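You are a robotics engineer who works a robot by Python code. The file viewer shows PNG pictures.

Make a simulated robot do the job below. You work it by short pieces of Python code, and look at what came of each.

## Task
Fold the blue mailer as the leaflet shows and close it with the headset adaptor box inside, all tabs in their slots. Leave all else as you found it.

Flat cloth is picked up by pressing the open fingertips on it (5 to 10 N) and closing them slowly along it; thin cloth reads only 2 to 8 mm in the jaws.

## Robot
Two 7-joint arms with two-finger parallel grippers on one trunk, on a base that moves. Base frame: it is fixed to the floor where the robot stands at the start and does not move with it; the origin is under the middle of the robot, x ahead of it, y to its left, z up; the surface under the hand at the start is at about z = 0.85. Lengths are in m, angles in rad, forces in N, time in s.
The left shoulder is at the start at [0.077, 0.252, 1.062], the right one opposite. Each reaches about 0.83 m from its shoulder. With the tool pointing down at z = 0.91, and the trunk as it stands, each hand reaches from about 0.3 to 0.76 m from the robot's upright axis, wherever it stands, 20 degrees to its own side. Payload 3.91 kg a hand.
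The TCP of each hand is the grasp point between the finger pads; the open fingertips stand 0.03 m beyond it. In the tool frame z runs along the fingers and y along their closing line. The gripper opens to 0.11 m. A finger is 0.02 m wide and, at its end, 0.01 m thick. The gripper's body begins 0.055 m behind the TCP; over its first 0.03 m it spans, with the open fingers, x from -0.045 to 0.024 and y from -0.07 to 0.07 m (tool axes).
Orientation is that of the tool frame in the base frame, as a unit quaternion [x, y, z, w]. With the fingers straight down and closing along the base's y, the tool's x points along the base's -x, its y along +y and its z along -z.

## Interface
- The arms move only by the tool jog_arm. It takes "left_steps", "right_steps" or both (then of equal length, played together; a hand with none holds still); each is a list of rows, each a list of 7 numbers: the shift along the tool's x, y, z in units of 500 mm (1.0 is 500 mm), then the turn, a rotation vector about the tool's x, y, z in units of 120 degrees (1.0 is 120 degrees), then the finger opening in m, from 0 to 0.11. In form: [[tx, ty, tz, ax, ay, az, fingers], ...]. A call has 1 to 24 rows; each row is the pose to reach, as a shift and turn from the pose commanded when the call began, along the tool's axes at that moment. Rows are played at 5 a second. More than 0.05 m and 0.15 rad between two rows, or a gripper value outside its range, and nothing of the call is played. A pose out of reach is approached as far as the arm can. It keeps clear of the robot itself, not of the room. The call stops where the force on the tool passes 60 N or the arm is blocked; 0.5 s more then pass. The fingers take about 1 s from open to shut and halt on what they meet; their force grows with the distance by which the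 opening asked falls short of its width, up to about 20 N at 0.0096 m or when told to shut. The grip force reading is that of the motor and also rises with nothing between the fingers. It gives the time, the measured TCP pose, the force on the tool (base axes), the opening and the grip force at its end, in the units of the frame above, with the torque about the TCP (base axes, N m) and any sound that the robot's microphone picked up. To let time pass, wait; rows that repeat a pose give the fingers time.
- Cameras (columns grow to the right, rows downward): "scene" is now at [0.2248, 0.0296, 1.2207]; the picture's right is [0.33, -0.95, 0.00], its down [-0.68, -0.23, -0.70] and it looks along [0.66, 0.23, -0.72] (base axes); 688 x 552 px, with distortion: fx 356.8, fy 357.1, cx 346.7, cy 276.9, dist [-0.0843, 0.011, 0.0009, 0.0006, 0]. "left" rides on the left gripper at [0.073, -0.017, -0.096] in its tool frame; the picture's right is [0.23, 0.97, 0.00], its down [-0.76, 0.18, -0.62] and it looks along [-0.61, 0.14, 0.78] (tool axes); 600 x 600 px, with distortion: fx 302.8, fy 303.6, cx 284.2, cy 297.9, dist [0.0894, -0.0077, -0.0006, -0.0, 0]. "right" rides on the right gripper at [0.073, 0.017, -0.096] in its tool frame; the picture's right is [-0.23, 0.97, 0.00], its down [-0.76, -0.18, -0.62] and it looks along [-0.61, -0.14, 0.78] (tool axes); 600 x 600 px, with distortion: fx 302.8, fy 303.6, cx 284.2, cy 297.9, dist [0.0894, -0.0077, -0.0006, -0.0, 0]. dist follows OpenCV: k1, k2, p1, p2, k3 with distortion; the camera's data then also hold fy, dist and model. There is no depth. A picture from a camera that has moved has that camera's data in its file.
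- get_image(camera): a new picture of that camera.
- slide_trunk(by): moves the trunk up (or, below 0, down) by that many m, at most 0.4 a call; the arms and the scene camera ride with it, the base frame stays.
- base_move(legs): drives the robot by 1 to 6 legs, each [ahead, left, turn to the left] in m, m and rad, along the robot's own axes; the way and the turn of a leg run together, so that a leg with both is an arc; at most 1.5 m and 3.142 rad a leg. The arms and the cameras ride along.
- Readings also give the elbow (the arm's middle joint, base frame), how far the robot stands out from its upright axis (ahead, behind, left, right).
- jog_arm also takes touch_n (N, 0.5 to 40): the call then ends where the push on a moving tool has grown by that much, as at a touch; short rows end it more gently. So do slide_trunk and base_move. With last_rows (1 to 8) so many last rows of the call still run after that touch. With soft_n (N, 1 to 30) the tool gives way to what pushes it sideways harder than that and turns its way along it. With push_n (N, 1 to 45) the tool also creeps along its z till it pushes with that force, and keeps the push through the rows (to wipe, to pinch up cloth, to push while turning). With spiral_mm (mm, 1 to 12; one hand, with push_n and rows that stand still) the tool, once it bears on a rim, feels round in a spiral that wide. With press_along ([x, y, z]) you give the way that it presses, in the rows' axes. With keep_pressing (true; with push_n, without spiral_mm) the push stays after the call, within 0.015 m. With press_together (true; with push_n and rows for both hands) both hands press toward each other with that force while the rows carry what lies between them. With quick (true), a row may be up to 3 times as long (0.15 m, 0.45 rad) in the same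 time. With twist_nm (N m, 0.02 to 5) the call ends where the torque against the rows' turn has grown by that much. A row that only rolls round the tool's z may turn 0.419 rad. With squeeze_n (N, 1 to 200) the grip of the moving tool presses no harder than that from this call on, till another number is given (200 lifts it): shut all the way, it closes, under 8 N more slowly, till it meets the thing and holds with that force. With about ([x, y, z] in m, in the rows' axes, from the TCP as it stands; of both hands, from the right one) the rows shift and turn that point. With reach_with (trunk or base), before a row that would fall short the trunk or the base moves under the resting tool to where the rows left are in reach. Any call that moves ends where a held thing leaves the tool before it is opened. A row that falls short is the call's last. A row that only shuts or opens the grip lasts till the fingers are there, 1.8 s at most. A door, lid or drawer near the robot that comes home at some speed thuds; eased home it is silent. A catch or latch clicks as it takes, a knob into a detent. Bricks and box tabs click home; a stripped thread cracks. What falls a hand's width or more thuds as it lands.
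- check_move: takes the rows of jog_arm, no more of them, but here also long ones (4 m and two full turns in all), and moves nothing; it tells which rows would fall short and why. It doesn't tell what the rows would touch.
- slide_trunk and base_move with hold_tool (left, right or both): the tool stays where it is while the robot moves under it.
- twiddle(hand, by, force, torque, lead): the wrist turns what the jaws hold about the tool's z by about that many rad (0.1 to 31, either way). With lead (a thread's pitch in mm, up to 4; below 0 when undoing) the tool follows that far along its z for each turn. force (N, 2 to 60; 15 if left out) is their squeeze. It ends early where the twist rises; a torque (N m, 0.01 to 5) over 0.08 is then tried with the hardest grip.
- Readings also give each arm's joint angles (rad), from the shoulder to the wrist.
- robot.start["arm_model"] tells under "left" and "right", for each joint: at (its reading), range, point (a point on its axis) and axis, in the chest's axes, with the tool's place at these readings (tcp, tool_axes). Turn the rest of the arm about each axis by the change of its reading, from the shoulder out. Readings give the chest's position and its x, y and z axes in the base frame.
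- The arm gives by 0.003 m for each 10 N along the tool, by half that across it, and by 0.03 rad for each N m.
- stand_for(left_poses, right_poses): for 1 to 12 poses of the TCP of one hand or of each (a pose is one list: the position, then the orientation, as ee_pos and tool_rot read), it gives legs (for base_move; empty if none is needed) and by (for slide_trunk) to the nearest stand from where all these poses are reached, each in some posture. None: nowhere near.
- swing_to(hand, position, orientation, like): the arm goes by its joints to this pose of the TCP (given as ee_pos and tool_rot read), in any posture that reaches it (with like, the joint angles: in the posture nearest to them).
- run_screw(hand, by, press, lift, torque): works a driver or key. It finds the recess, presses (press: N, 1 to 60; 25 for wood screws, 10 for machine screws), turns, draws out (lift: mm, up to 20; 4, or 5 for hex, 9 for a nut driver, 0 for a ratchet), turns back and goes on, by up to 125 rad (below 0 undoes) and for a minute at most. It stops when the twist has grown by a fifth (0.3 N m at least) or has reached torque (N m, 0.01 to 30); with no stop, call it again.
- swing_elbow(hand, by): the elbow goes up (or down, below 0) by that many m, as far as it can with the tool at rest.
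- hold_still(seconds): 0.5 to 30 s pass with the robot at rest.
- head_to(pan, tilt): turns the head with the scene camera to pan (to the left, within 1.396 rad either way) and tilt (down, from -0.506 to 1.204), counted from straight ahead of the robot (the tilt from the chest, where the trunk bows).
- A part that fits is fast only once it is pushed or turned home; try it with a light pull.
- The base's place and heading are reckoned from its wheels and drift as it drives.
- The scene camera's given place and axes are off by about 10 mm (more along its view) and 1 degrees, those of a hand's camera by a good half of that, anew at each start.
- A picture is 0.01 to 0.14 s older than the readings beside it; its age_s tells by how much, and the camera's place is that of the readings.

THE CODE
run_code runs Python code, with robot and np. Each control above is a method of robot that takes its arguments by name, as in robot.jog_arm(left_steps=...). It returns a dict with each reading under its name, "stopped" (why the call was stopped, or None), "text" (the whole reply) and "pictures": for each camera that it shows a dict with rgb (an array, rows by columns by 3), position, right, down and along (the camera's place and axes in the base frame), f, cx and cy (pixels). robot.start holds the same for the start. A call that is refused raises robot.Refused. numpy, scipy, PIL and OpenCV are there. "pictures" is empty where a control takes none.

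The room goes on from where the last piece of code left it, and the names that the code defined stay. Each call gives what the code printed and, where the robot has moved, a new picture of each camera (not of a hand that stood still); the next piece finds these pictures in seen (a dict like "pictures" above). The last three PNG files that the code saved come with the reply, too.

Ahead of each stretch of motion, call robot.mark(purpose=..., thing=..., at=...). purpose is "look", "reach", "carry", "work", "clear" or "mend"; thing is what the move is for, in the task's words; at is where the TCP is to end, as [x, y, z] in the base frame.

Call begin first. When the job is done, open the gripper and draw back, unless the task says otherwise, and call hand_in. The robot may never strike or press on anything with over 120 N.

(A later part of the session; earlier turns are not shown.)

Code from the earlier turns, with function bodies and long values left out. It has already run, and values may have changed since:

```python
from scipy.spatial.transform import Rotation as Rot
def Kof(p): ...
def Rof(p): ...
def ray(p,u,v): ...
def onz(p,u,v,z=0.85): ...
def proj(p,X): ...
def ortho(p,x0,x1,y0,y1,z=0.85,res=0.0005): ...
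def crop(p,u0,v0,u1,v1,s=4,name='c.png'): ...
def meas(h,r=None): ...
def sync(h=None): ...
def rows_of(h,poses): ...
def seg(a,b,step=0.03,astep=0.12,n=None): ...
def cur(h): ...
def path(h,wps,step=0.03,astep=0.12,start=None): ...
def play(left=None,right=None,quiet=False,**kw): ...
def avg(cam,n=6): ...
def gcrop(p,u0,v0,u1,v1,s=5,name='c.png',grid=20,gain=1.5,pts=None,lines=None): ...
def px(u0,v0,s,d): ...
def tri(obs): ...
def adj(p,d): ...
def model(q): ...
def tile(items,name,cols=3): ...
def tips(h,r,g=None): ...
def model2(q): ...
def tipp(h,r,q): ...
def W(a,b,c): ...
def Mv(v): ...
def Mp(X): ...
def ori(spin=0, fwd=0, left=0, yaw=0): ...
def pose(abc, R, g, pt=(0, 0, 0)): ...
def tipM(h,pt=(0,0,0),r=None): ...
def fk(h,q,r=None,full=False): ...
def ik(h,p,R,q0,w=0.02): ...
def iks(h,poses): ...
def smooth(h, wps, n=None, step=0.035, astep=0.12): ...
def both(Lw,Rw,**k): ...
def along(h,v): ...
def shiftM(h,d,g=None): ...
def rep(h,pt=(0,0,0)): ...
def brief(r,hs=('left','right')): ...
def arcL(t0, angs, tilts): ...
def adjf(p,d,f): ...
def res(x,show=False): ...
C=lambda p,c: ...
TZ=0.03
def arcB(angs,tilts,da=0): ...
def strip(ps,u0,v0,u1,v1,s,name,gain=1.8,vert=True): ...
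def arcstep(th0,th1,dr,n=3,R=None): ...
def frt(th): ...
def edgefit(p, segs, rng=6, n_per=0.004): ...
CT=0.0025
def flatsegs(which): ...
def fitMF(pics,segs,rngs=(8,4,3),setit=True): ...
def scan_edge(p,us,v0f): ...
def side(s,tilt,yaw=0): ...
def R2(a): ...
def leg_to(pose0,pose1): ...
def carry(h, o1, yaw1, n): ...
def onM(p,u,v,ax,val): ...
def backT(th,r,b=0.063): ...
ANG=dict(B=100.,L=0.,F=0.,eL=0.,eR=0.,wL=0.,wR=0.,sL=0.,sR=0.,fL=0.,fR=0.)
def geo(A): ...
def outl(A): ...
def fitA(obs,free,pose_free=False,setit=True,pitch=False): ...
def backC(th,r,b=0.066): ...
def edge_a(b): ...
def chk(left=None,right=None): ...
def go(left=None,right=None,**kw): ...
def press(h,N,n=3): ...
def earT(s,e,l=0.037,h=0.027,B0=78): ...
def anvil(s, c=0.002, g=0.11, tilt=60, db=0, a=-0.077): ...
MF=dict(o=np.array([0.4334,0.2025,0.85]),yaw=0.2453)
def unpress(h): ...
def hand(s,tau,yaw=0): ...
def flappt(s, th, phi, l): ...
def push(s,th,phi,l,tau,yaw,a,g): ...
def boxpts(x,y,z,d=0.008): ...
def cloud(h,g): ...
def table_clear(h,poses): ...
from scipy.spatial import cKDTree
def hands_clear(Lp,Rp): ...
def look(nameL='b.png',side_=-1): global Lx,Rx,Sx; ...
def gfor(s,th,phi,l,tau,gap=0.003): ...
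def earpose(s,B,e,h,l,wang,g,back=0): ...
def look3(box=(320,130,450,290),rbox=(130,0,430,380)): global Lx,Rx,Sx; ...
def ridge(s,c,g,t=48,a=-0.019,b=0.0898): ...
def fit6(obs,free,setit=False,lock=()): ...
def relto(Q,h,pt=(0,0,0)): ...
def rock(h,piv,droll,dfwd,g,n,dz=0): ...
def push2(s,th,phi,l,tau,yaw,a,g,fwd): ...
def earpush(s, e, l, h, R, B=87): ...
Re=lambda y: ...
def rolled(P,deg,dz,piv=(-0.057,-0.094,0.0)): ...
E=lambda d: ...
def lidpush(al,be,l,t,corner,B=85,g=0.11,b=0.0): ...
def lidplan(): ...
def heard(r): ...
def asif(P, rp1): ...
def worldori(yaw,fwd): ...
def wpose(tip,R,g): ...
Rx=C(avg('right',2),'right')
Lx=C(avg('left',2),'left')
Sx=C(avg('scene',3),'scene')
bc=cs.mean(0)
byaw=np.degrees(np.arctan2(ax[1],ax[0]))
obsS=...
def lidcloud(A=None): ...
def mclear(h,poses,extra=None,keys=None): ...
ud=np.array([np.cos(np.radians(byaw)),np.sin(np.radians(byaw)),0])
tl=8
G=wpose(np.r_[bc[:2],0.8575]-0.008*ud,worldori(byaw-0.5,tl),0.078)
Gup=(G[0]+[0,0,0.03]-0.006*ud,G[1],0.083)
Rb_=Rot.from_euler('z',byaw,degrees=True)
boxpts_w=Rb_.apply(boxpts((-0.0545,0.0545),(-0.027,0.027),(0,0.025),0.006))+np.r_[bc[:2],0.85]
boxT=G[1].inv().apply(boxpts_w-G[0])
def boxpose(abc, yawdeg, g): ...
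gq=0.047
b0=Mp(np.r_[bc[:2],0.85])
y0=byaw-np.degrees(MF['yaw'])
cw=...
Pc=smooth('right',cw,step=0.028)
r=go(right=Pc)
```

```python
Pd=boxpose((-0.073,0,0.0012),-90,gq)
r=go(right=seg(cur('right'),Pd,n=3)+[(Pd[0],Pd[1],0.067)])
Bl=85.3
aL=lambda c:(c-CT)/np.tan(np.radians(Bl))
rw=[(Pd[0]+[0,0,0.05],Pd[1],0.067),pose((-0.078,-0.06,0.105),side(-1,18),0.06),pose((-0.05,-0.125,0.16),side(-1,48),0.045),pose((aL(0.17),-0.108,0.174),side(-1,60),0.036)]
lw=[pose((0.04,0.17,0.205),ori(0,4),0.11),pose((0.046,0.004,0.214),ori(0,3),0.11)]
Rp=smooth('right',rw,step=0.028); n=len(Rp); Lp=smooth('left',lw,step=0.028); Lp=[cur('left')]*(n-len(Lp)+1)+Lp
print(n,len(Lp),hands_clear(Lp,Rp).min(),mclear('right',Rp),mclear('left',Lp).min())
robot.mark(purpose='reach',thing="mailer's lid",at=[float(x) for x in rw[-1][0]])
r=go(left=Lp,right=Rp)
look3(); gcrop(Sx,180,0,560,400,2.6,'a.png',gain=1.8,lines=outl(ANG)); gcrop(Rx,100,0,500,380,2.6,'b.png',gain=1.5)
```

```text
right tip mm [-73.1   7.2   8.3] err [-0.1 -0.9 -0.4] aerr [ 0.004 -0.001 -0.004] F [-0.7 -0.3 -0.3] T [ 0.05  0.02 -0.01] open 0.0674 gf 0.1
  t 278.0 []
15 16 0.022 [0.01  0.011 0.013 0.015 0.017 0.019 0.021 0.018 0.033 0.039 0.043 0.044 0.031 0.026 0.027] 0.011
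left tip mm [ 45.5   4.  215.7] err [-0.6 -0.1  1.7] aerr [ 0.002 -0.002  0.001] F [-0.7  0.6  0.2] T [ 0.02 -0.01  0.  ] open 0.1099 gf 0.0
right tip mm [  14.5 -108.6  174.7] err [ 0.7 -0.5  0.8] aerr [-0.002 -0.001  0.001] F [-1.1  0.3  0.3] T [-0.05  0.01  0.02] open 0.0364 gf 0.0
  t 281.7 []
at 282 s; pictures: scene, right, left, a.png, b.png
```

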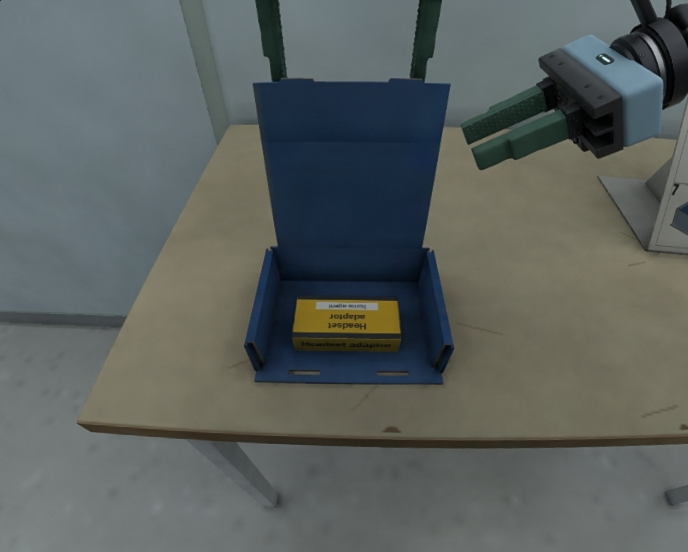

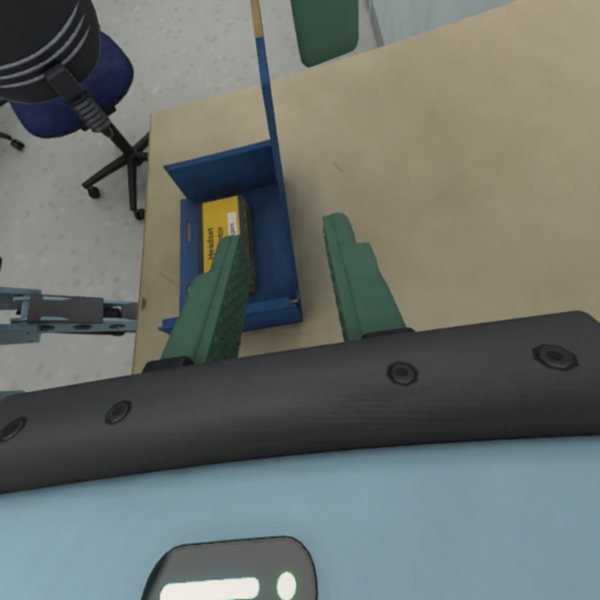

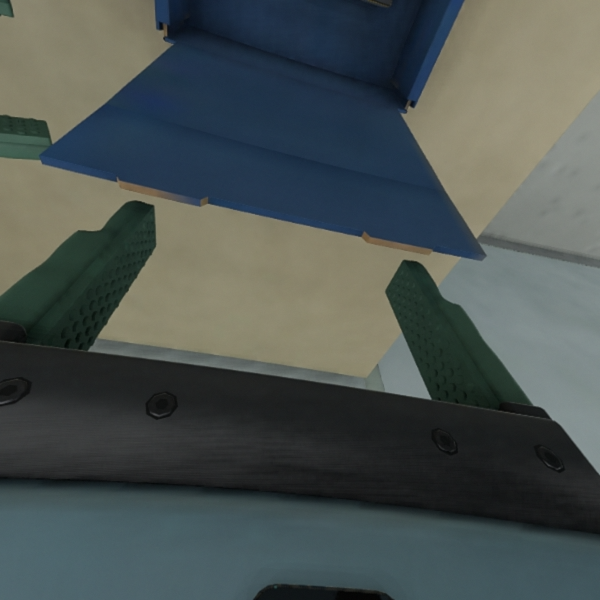

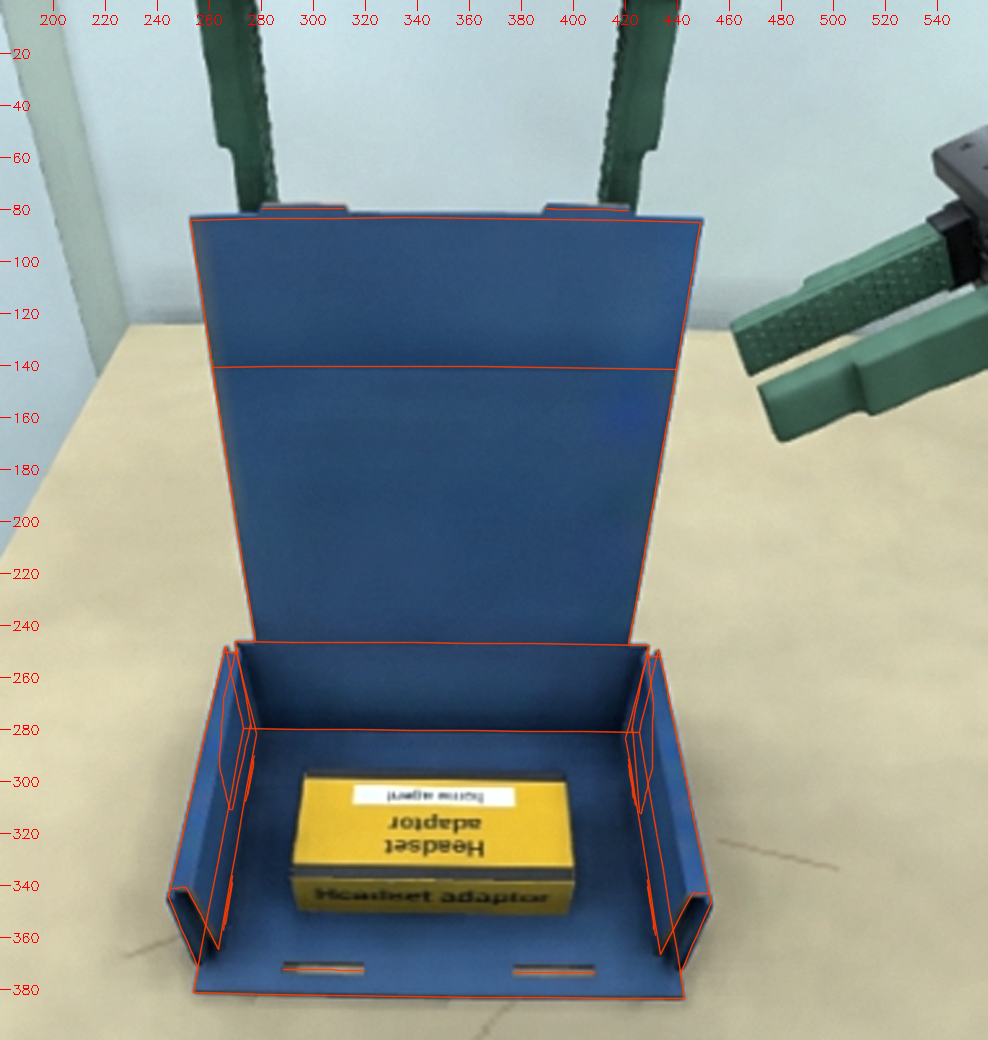

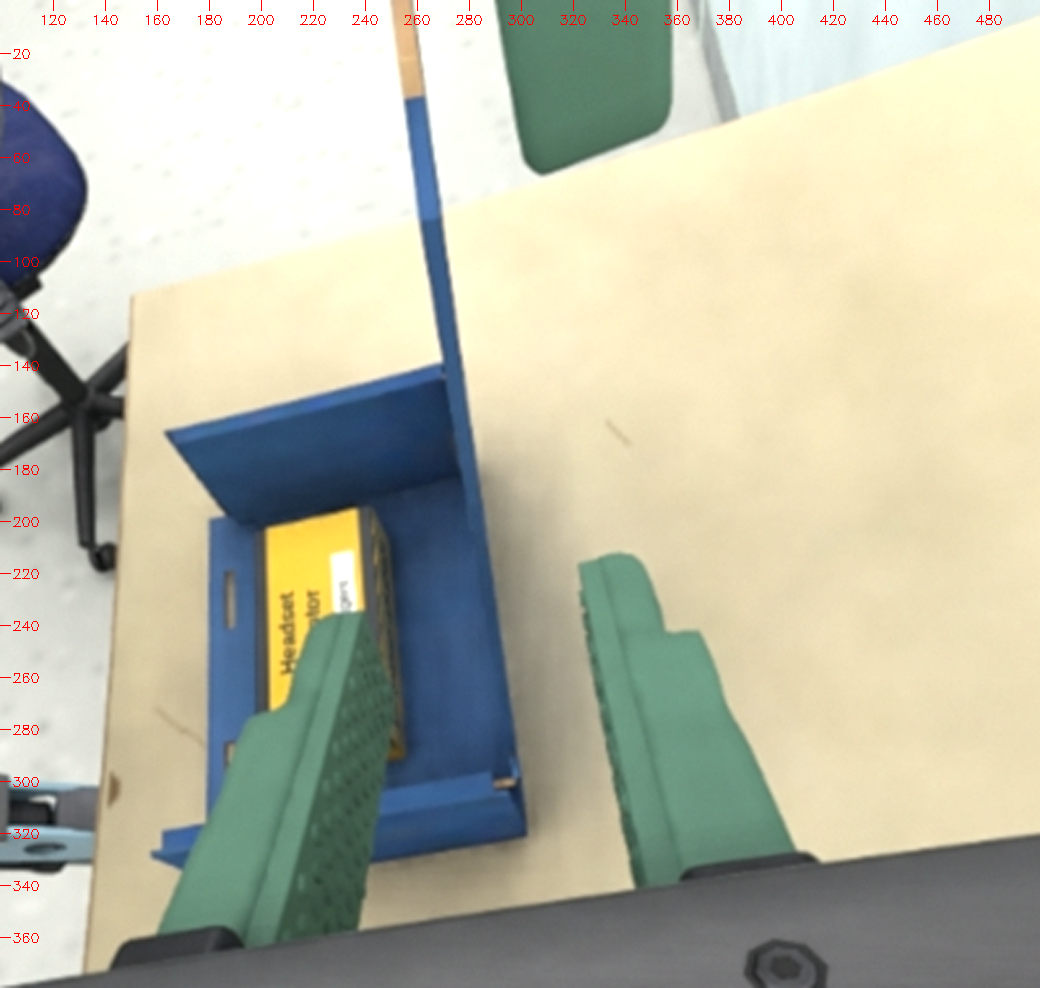

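```python
Z=Rot.from_euler('z',MF['yaw']); Rl=Z*Rot.from_euler('y',90-Bl,degrees=True)*Z.inv()*side(-1,60)
pin=pose((aL(0.133),-0.040,0.133),Rl,0.02)
r=go(right=smooth('right',[pin],step=0.025)+[(pin[0],pin[1],0.0)])
L6=[lidpush(Bl,be,l,t,k,B=85.6,b=0.002) for be,l,t,k in ((80,0.038,2,1),(100,0.038,1,1),(120,0.038,0,1),(140,0.040,0,1),(160,0.043,0,1),(174,0.047,0,1),(182,0.031,0,-1))]
print([np.round(Mp(p+R.apply([0,0,TZ]))*1000,1) for p,R,g in L6],hands_clear(L6,[cur('right')]))
robot.mark(purpose='work',thing="lid's front flap",at=[float(x) for x in L6[-1][0]])
r=go(left=path('left',L6,step=0.008))
rep('right')
look3(); gcrop(Sx,180,0,560,400,2.6,'a.png',gain=1.8); gcrop(Rx,50,0,500,380,2.4,'b.png',gain=1.5)
```

```text
right tip mm [ 11.9 -40.2 133.5] err [ 1.2 -0.2  0.6] aerr [-0.001 -0.001  0.002] F [-1.1  0.6  0.7] T [ 0.    0.02 -0.01] open 0.0028 gf 20.3
  t 283.6 []
[array([ 32.2,   2. , 215.7]), array([ 19. ,   2. , 216.4]), array([  6.4,   2. , 212.6]), array([ -5.8,   2. , 206.1]), array([-16.4,   2. , 195.5]), array([-23.3,   2. , 185.8]), array([-25.9,   2. , 179.8])] [0.023 0.023 0.024 0.027 0.026 0.025 0.022]
left tip mm [-27.6   2.  181.5] err [-1.9  0.   1.7] aerr [-0.003 -0.006  0.001] F [ 0.9 -1.4  1.9] T [ 0.03  0.   -0.02] open 0.1098 gf 0.1
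  t 286.7 []
right tip [ 11.1 -40.5 133.2] F(M) [-2.2  0.8 -0.5] T(M) [-0.01 -0.11  0.21] open 0.0028
at 287 s; pictures: scene, right, left, a.png, b.png
```

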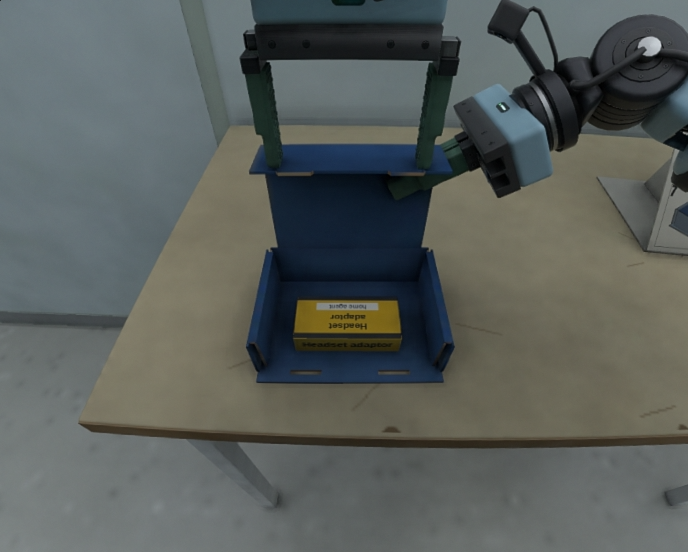

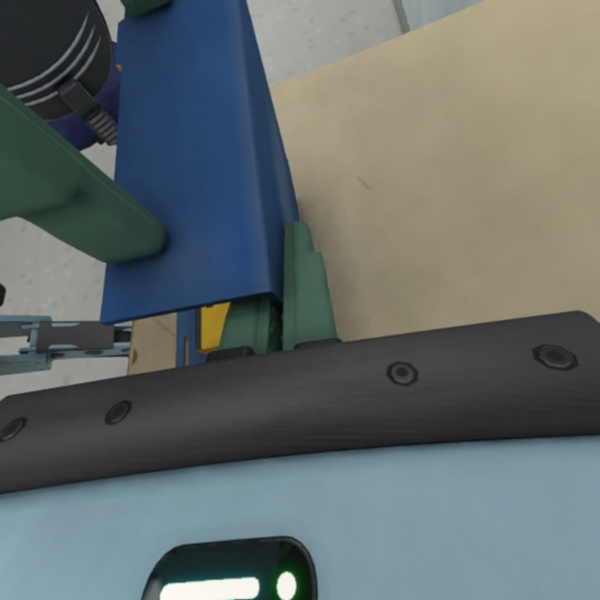

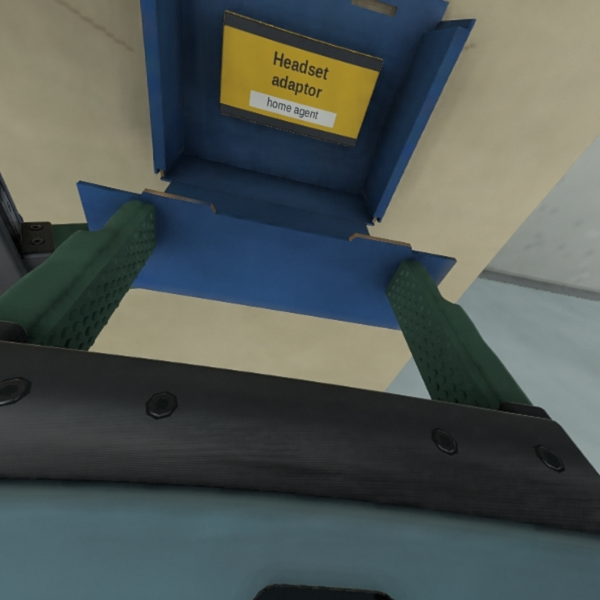

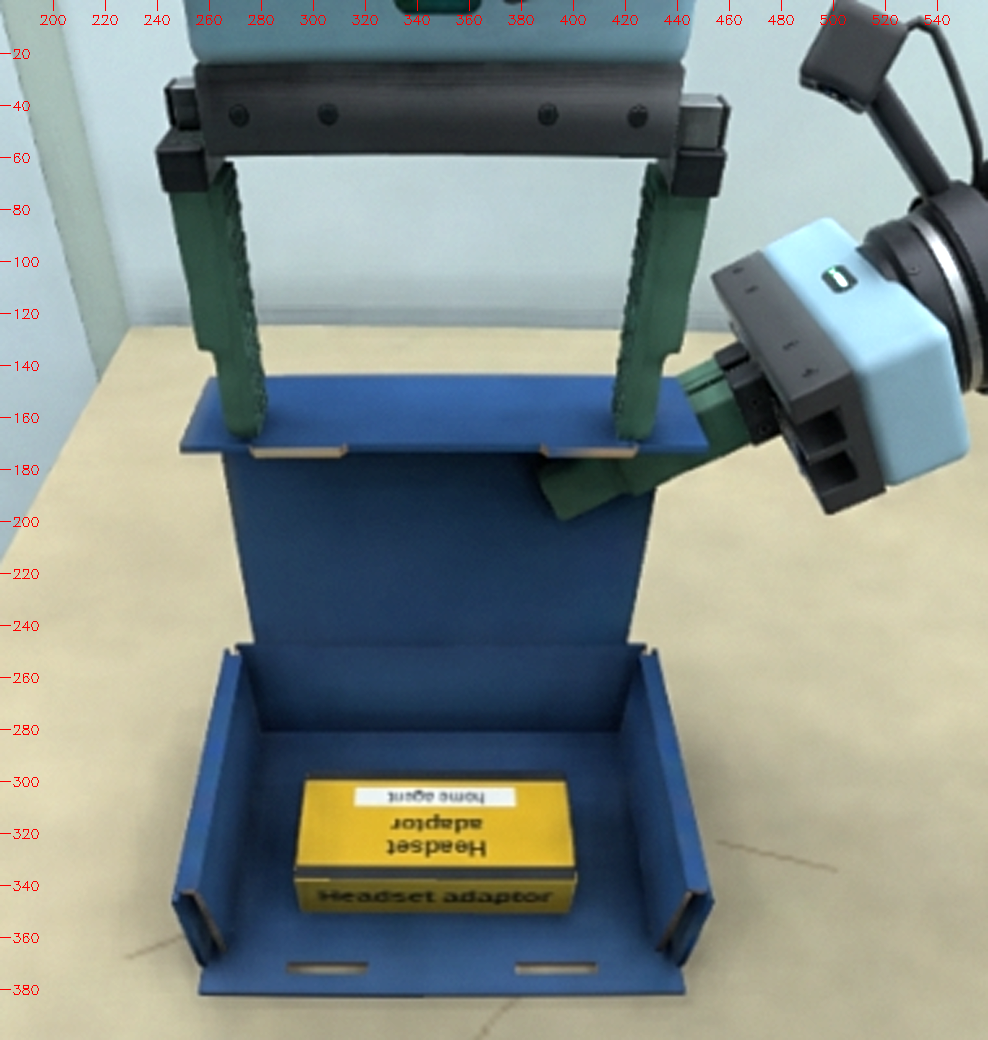

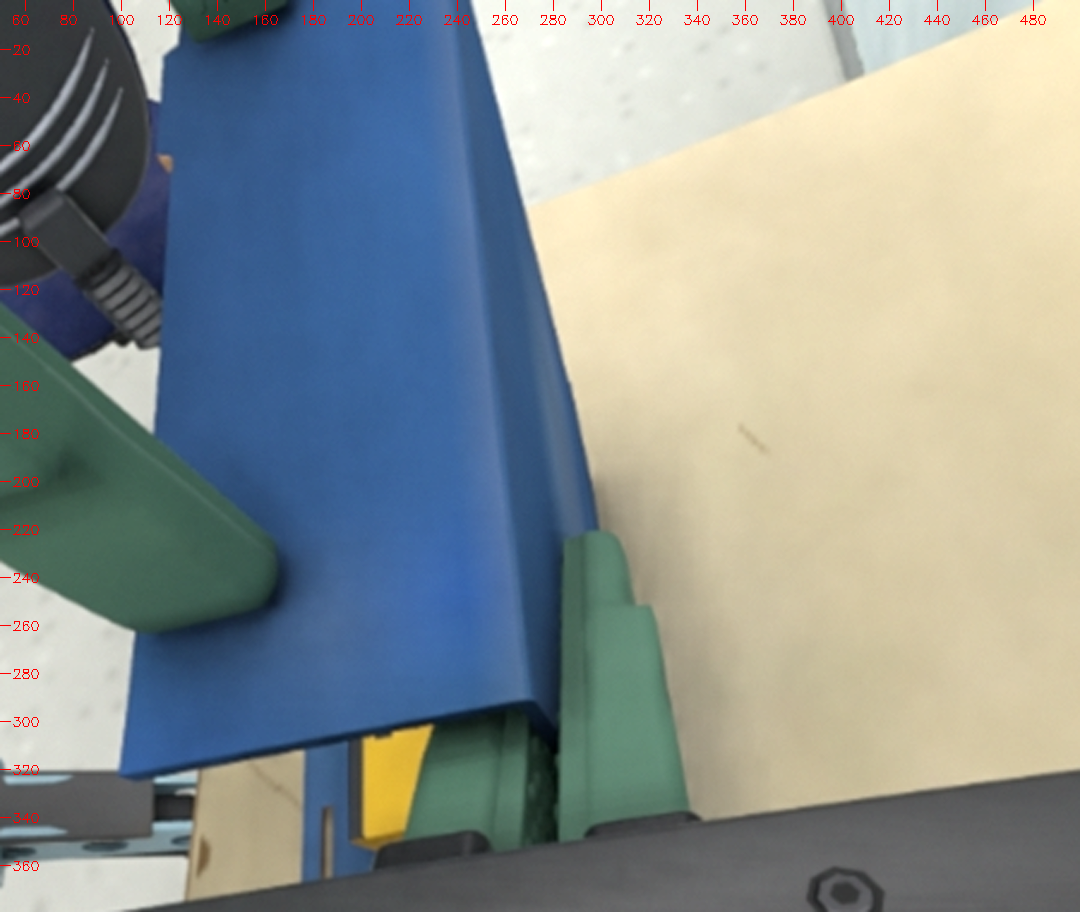

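```python
ANG.update(B=86,L=0,F=93)
obsS={'L_bN':(256,381.3),'R_bN':(443,381),'L_fso':(289.7,372),'L_fsi':(321,371.7),'R_fsi':(377.7,372),'R_fso':(409.3,371.7),'L_lF':(249.3,172),'R_lF':(452,171.3),'L_lr':(277.3,247),'R_lr':(421.5,247),'L_sh':(270.5,247),'R_sh':(428.5,247),'L_lc':(260.5,145.5)}
obsR={'R_lF':(100,323.5),'R_lc':(268,296)}
obsL={'R_lF':(78,181.5),'L_lF':(456,259)}
Q=fit6([(Sx,obsS),(Rx,obsR),(Lx,obsL)],['B','L','F'],lock=(2,4,5),setit=True)
Z=Rot.from_euler('z',MF['yaw'])
def flapl(pt):
    al=ANG['B']+ANG['L']; be=al+ANG['F']; cr=np.array([0,0,CT])+0.0531*E(ANG['B'])+0.1234*E(al); d=tipM('left',pt)-cr
    return np.round([d@E(be)*1000,d@E(be-90)*1000],1)
print('corners on flap (l, height)',flapl((-0.009,0,0)),flapl((0.009,0,0)))
c0=cur('right'); o0=(c0[0],c0[1],0.024)
bs=pose((0.0175,-0.030,0.024),side(-1,55,-14),0.0)
rw=[(c0[0]-c0[1].apply([0,0,0.064]),c0[1],0.024),pose((0.034,-0.108,0.14),side(-1,58,-5),0.008),pose((0.036,-0.062,0.055),side(-1,55,-14),0.0),pose((0.024,-0.030,0.024),side(-1,55,-14),0.0)]
Rp=[o0]+path('right',rw,step=0.022,start=o0)
print(mclear('right',Rp),hands_clear([cur('left')],Rp).min(),table_clear('right',Rp))
print([np.round(Mp(bs[0]+bs[1].apply([x,y,TZ]))*1000,1) for x in (-0.009,0.009) for y in (-0.009,0.009)])
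for p,R,g in Rp[-5:]:
    X=R.apply(np.vstack(list(cloud('right',g).values())))+p; print(np.round(X[np.argmin(X[:,1])],3),end=' ')
iks('right',Rp[-3:])
```

```text
{'B': 85.8, 'L': 1.0, 'F': 91.0, 'da': 1.5, 'db': -0.4, 'dc': -0.0, 'yaw': 0.6, 'pitch': 0.0, 'roll': 0.0} res [ 0.1 -0.1  0.6  0.3  0.5 -0.2  0.3  0.3  0.6 -0.   0.1  0.1  1.2 -0.7 -1.4 -0.   1.   0.  -0.7  0.1  0.1  0.1 -0.   0.1  0.4 -1.5  0.6 -1.7 -5.9
 -7.1 -2.8  0.  -2.4 -0.4]
corners on flap (l, height) [31.   1.7] [48.9  0.9]
[0.008 0.008 0.008 0.009 0.016 0.025 0.018 0.015 0.017 0.017 0.018 0.015 0.011 0.008] 0.017 {'fingers': (0.0158, 13), 'body': (0.0351, 13), 'cam': (0.1392, 13)}
[array([ 10. , -37.2,  16.6]), array([ 27.5, -32.8,  16.6]), array([  7.5, -27.2,  31.4]), array([ 25. , -22.8,  31.4])]
[ 0.62  -0.079  1.033] [ 0.625 -0.067  1.019] [ 0.619 -0.057  1.009] [ 0.612 -0.048  0.998] [ 0.606 -0.039  0.988] [ 2.04  0.67 -1.51  1.46 -0.77  1.11 -1.24] 0.0 0.0 elbow [ 0.45 -0.22  1.03]
[ 2.02  0.65 -1.52  1.47 -0.78  1.07 -1.23] 0.0 0.0 elbow [ 0.45 -0.22  1.02]
[ 2.01  0.64 -1.53  1.48 -0.79  1.04 -1.23] 0.0 0.0 elbow [ 0.45 -0.22  1.02]
at 287 s; pictures: none, as the robot has not moved
```

```python
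bs=pose((0.0148,-0.030,0.024),side(-1,55,-14),0.0)
Rp=[o0]+smooth('right',[(rw[0][0],rw[0][1],0.024)]+rw[1:]+[bs],step=0.024)
Rp=[(p,R,max(g,0.024) if i<5 else g) for i,(p,R,g) in enumerate(Rp)]
print(mclear('right',Rp),[round(x[2],3) for x in Rp])
robot.mark(purpose='reach',thing="mailer's back wall",at=[float(x) for x in bs[0]])
r=go(right=Rp)
rep('left')
look3(); gcrop(Sx,180,0,560,400,2.6,'a.png',gain=1.8,lines=outl(ANG)); gcrop(Rx,50,0,500,380,2.4,'b.png',gain=1.5)
```

```text
[0.008 0.008 0.008 0.008 0.013 0.02  0.02  0.015 0.017 0.017 0.017 0.014 0.009 0.001] [0.024, 0.024, 0.024, 0.024, 0.024, 0.012, 0.007, 0.005, 0.003, 0.001, 0.0, 0.0, 0.0, 0.0]
right tip mm [ 14.3 -30.4  24.3] err [-0.6 -0.5  0.2] aerr [ 0.004  0.003 -0.003] F [-0.4 -0.6 -0.3] T [ 0.01 -0.03 -0.02] open 0.0 gf 15.5
  t 290.2 []
left tip [-28.6   2.7 181.6] F(M) [-0.8  0.3  1.8] T(M) [0.01 0.06 0.03] open 0.1098
at 290 s; pictures: scene, right, a.png, b.png
```

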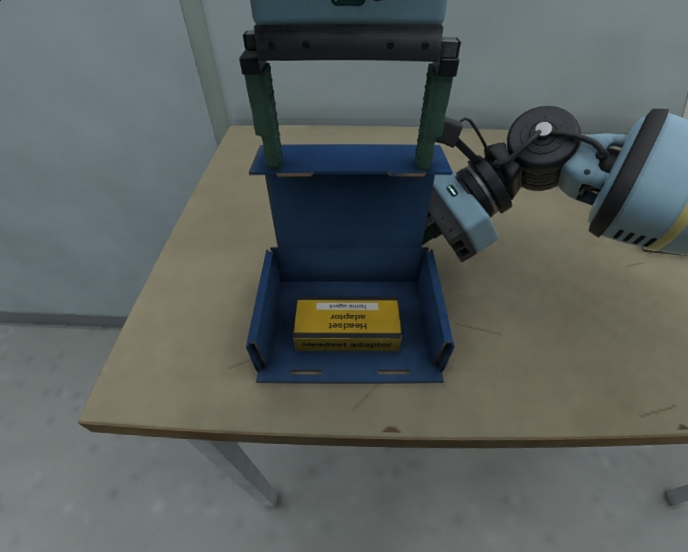

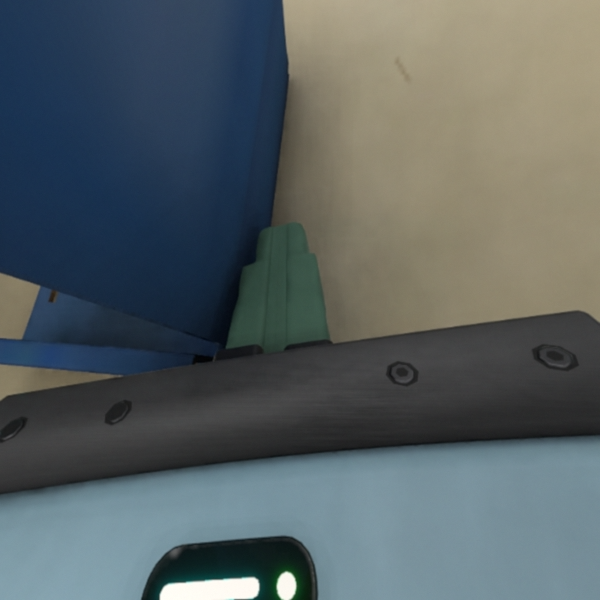

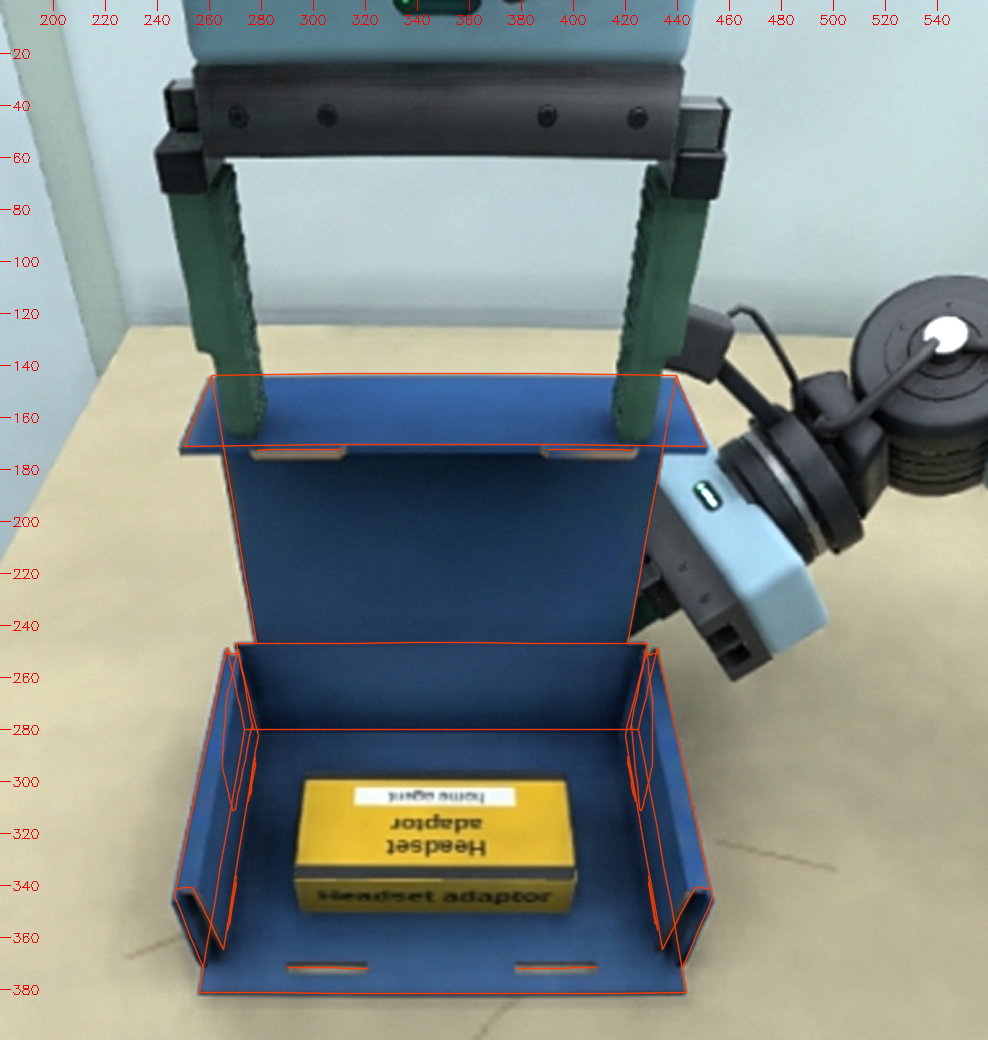

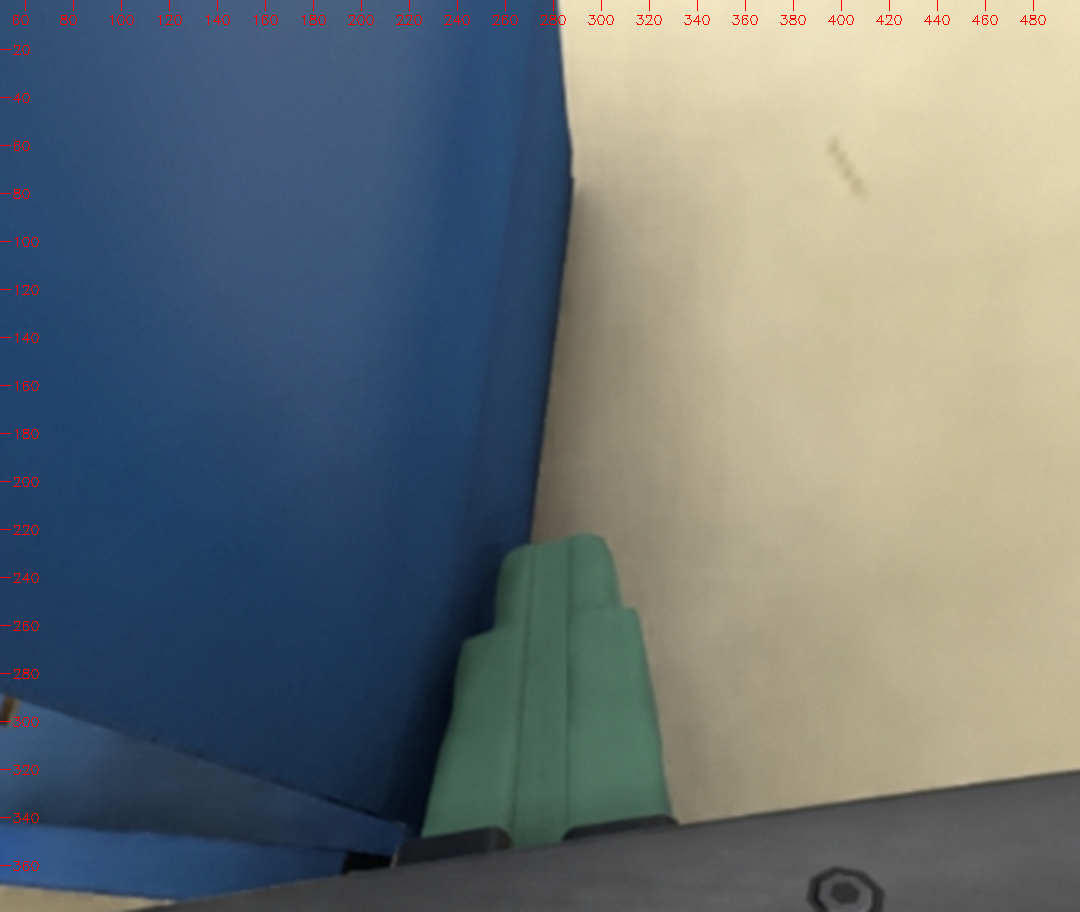

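```python
L7=[lidpush(al,al+96,0.031,t,-1,B=86,b=0.002) for al,t in ((92,0),(100,2),(110,5),(120,8),(130,11),(140,14),(150,17))]
print(hands_clear(L7,[cur('right')]))
robot.mark(purpose='work',thing="mailer's lid",at=[float(x) for x in L7[-1][0]])
r=go(left=path('left',L7,step=0.012))
rep('right')
look3(); gcrop(Sx,180,100,560,450,2.6,'a.png',gain=1.8); gcrop(Lx,0,0,600,380,2,'b.png',gain=1.7)
```

```text
[0.055 0.071 0.08  0.077 0.076 0.079 0.084]
left tip mm [-128.9    1.8   88.3] err [-2.2 -0.2  1.1] aerr [ 0.     0.003 -0.002] F [-2.8 -0.   2. ] T [-0.04  0.04 -0.01] open 0.1098 gf 0.2
  t 293.3 []
right tip [ 15.3 -29.2  25.1] F(M) [ 2.7 -0.2  0.6] T(M) [-0.   -0.01 -0.02] open 0.0
at 293 s; pictures: scene, left, a.png, b.png
```

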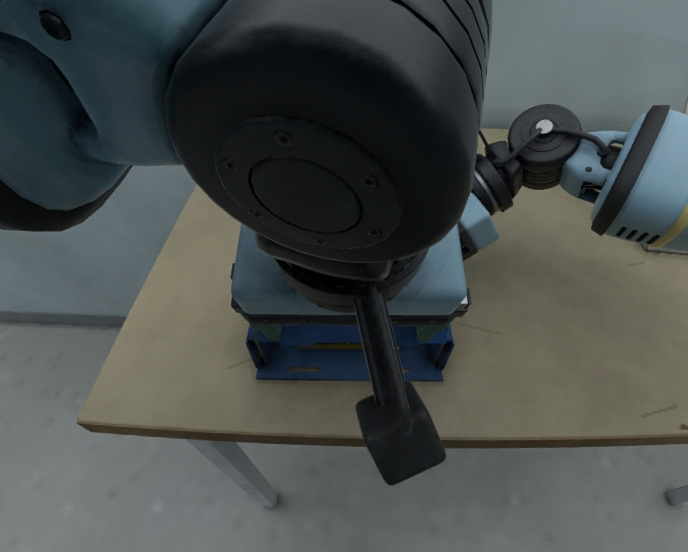

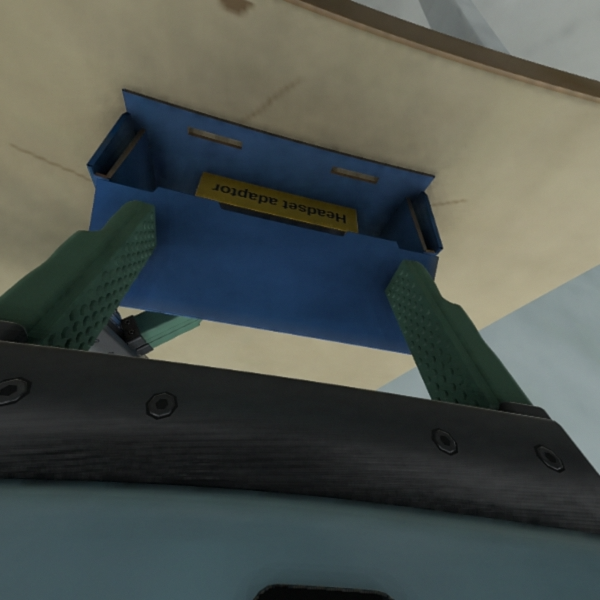

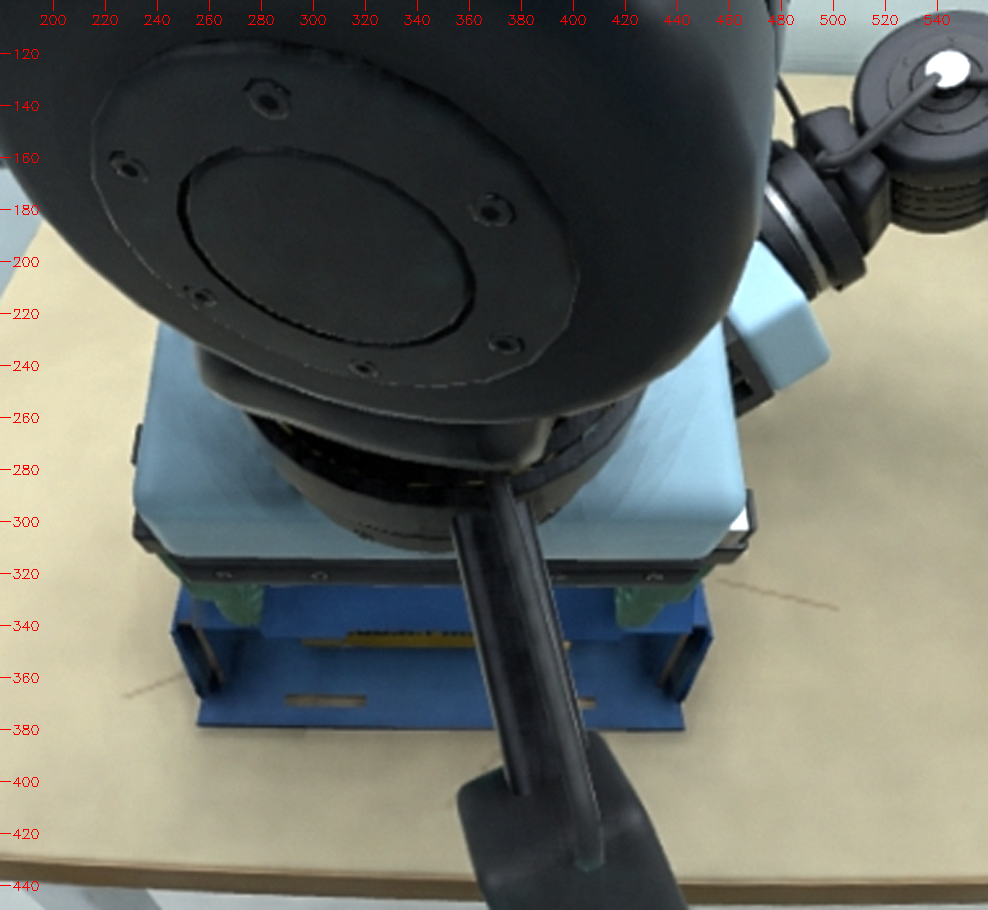

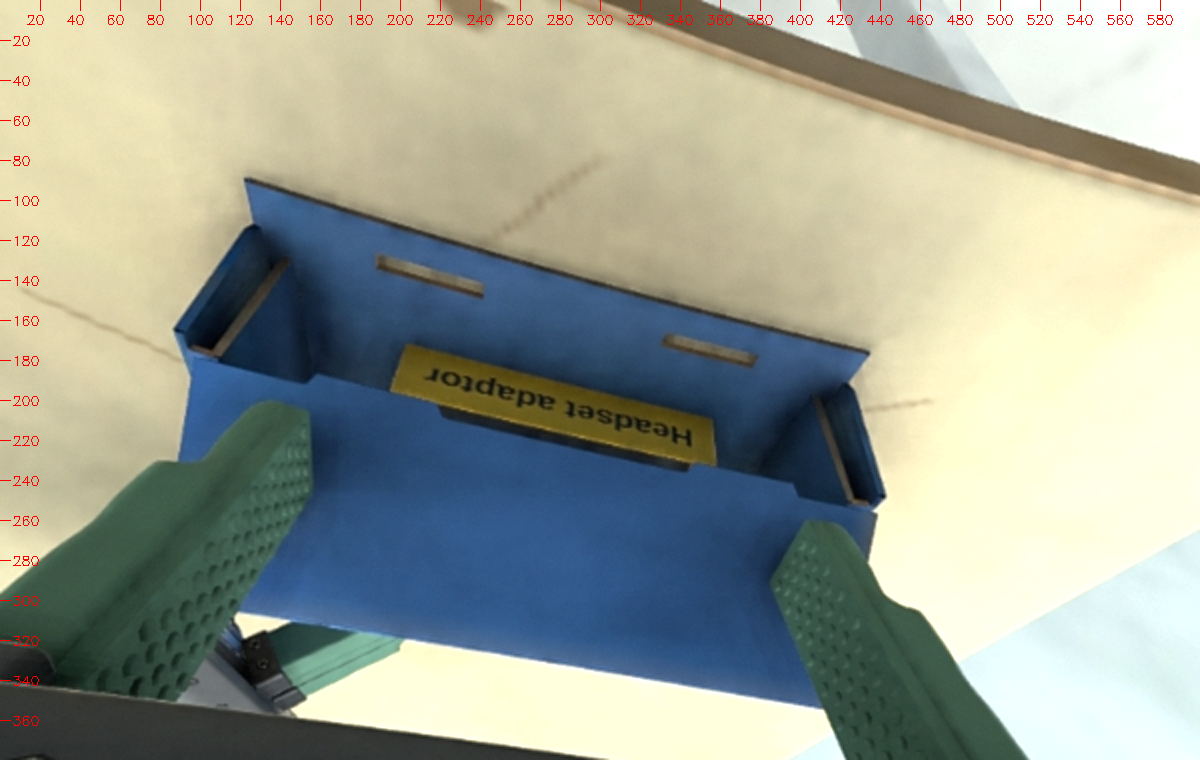

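```python
ANG.update(B=86,L=64,F=94)
obsL={'R_bN':(123,89.7),'L_bN':(434,175.7),'R_fso':(188.5,129.3),'R_fsi':(241.5,143.8),'L_fsi':(332.5,169),'L_fso':(377.5,178.8),'R_lF':(96.5,179),'L_lF':(437.5,257)}
obsS={'L_bN':(255.3,378.7),'R_bN':(443,379.8),'L_fso':(289.5,369),'L_fsi':(320.3,369),'L_lF':(252.5,339.5),'R_lF':(446.5,340.5)}
Q=fit6([(Sx,obsS),(Lx,obsL)],['L','F'],lock=(2,4,5),setit=True)
print('corners on flap (l, height)',flapl((-0.009,0,0)),flapl((0.009,0,0)),np.round(tipM('left',(-0.009,0,0))*1000,1))
P=geo(ANG); print({k:np.round(P[k]*1000,1) for k in ('L_lr','L_lc','L_lF','L_to')})
gcrop(Lx,50,60,480,380,2.8,'b.png',gain=1.7,lines=[np.array([W(*P[k]) for k in ('L_lc','L_lF','R_lF','R_lc','L_lc')])])
```

```text
{'L': 66.3, 'F': 81.3, 'da': 3.0, 'db': -0.9, 'dc': -0.0, 'yaw': -0.6, 'pitch': -0.0, 'roll': 0.0} res [ 0.4 -1.5  0.1 -0.5  0.3 -0.8  0.5 -0.3  1.9  0.3 -1.4  1.3 -2.  -0.5  1.4  0.3 -0.8 -0.3  0.2  0.4 -0.9 -1.1  0.2  0.5  0.7  1.1  1.8  0.1]
corners on flap (l, height) [28.1  1.3] [42.6 12. ] [-123.3    1.2   90.9]
{'L_lr': array([ 3.7, 81.4, 55.5]), 'L_lc': array([-105.6,   81.4,  112.8]), 'L_lF': array([-134.6,   81.4,   73.3]), 'L_to': array([-136.4,   58. ,   70.9])}
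at 293 s; pictures: b.png
```

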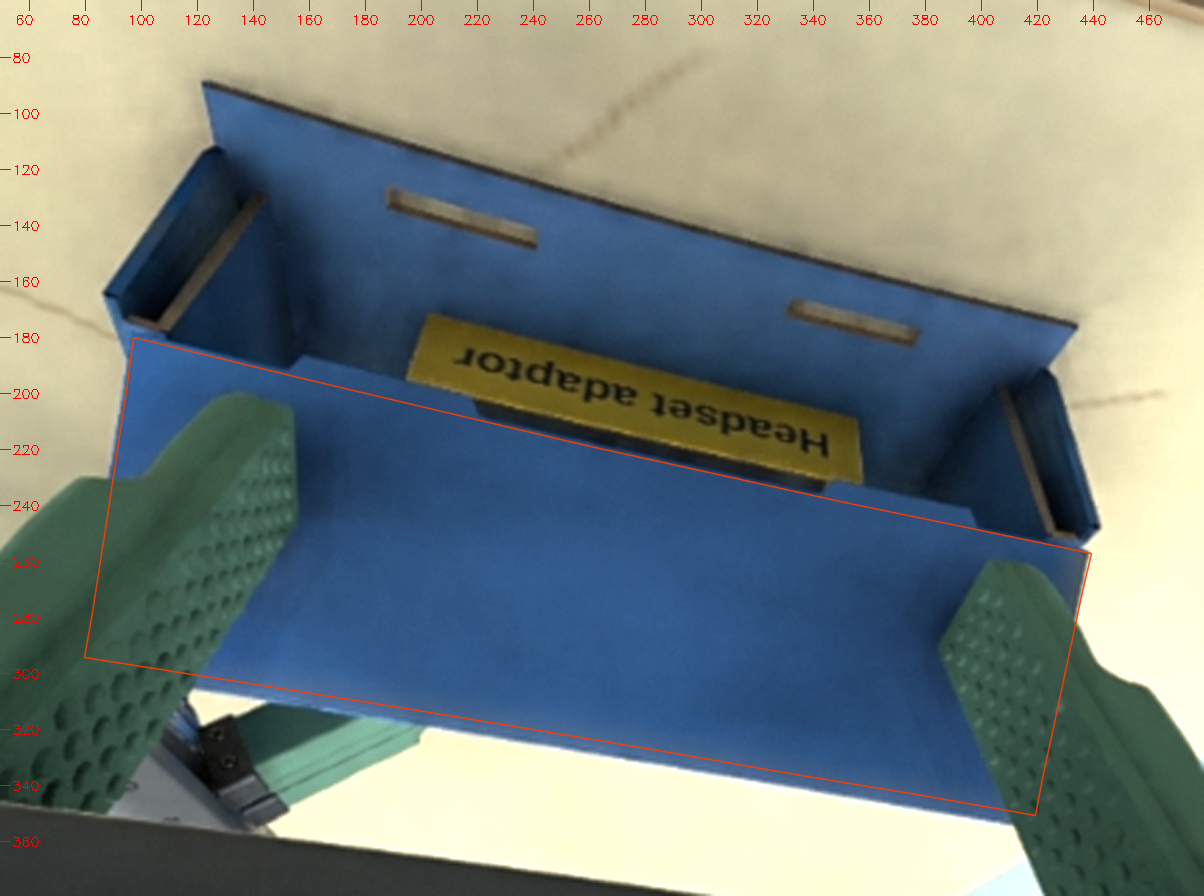

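```python
Z=Rot.from_euler('z',MF['yaw']); comp=Z.apply([0.0022,0,-0.001])
def lp(al,F,t,l=0.028):
    p,R,g=lidpush(al,al+F,l,t,-1,B=86,b=0.001); return (p+comp,R,g)
L8=[lp(158,82.5,19),lp(165,83.5,21),lp(171,84,22),lp(176.5,84.5,23)]
print(np.round(Mv(L8[0][0]-cur('left')[0])*1000,1),table_clear('left',L8))
robot.mark(purpose='work',thing="lid's tabs",at=[float(x) for x in L8[-1][0]])
r=go(left=path('left',L8,step=0.009))
rep('right')
look3(); gcrop(Sx,200,260,500,440,3.6,'a.png',gain=2); gcrop(Lx,0,100,600,380,2,'b.png',gain=2)
```

```text
[ -4.3  -0.3 -12.9] {'fingers': (0.0273, 3), 'body': (0.0993, 3), 'cam': (0.1228, 3)}
left tip mm [-134.3    0.5   30.7] err [-1.8 -0.4 -0.5] aerr [-0.001  0.002 -0.009] F [-3.4  0.1  1.1] T [-0.01  0.08 -0.06] open 0.1099 gf 0.1
  t 295.4 []
right tip [ 13.  -28.3  25.1] F(M) [ 4.1  0.  -0.2] T(M) [0.03 0.   0.  ] open 0.0
at 295 s; pictures: scene, left, a.png, b.png
```

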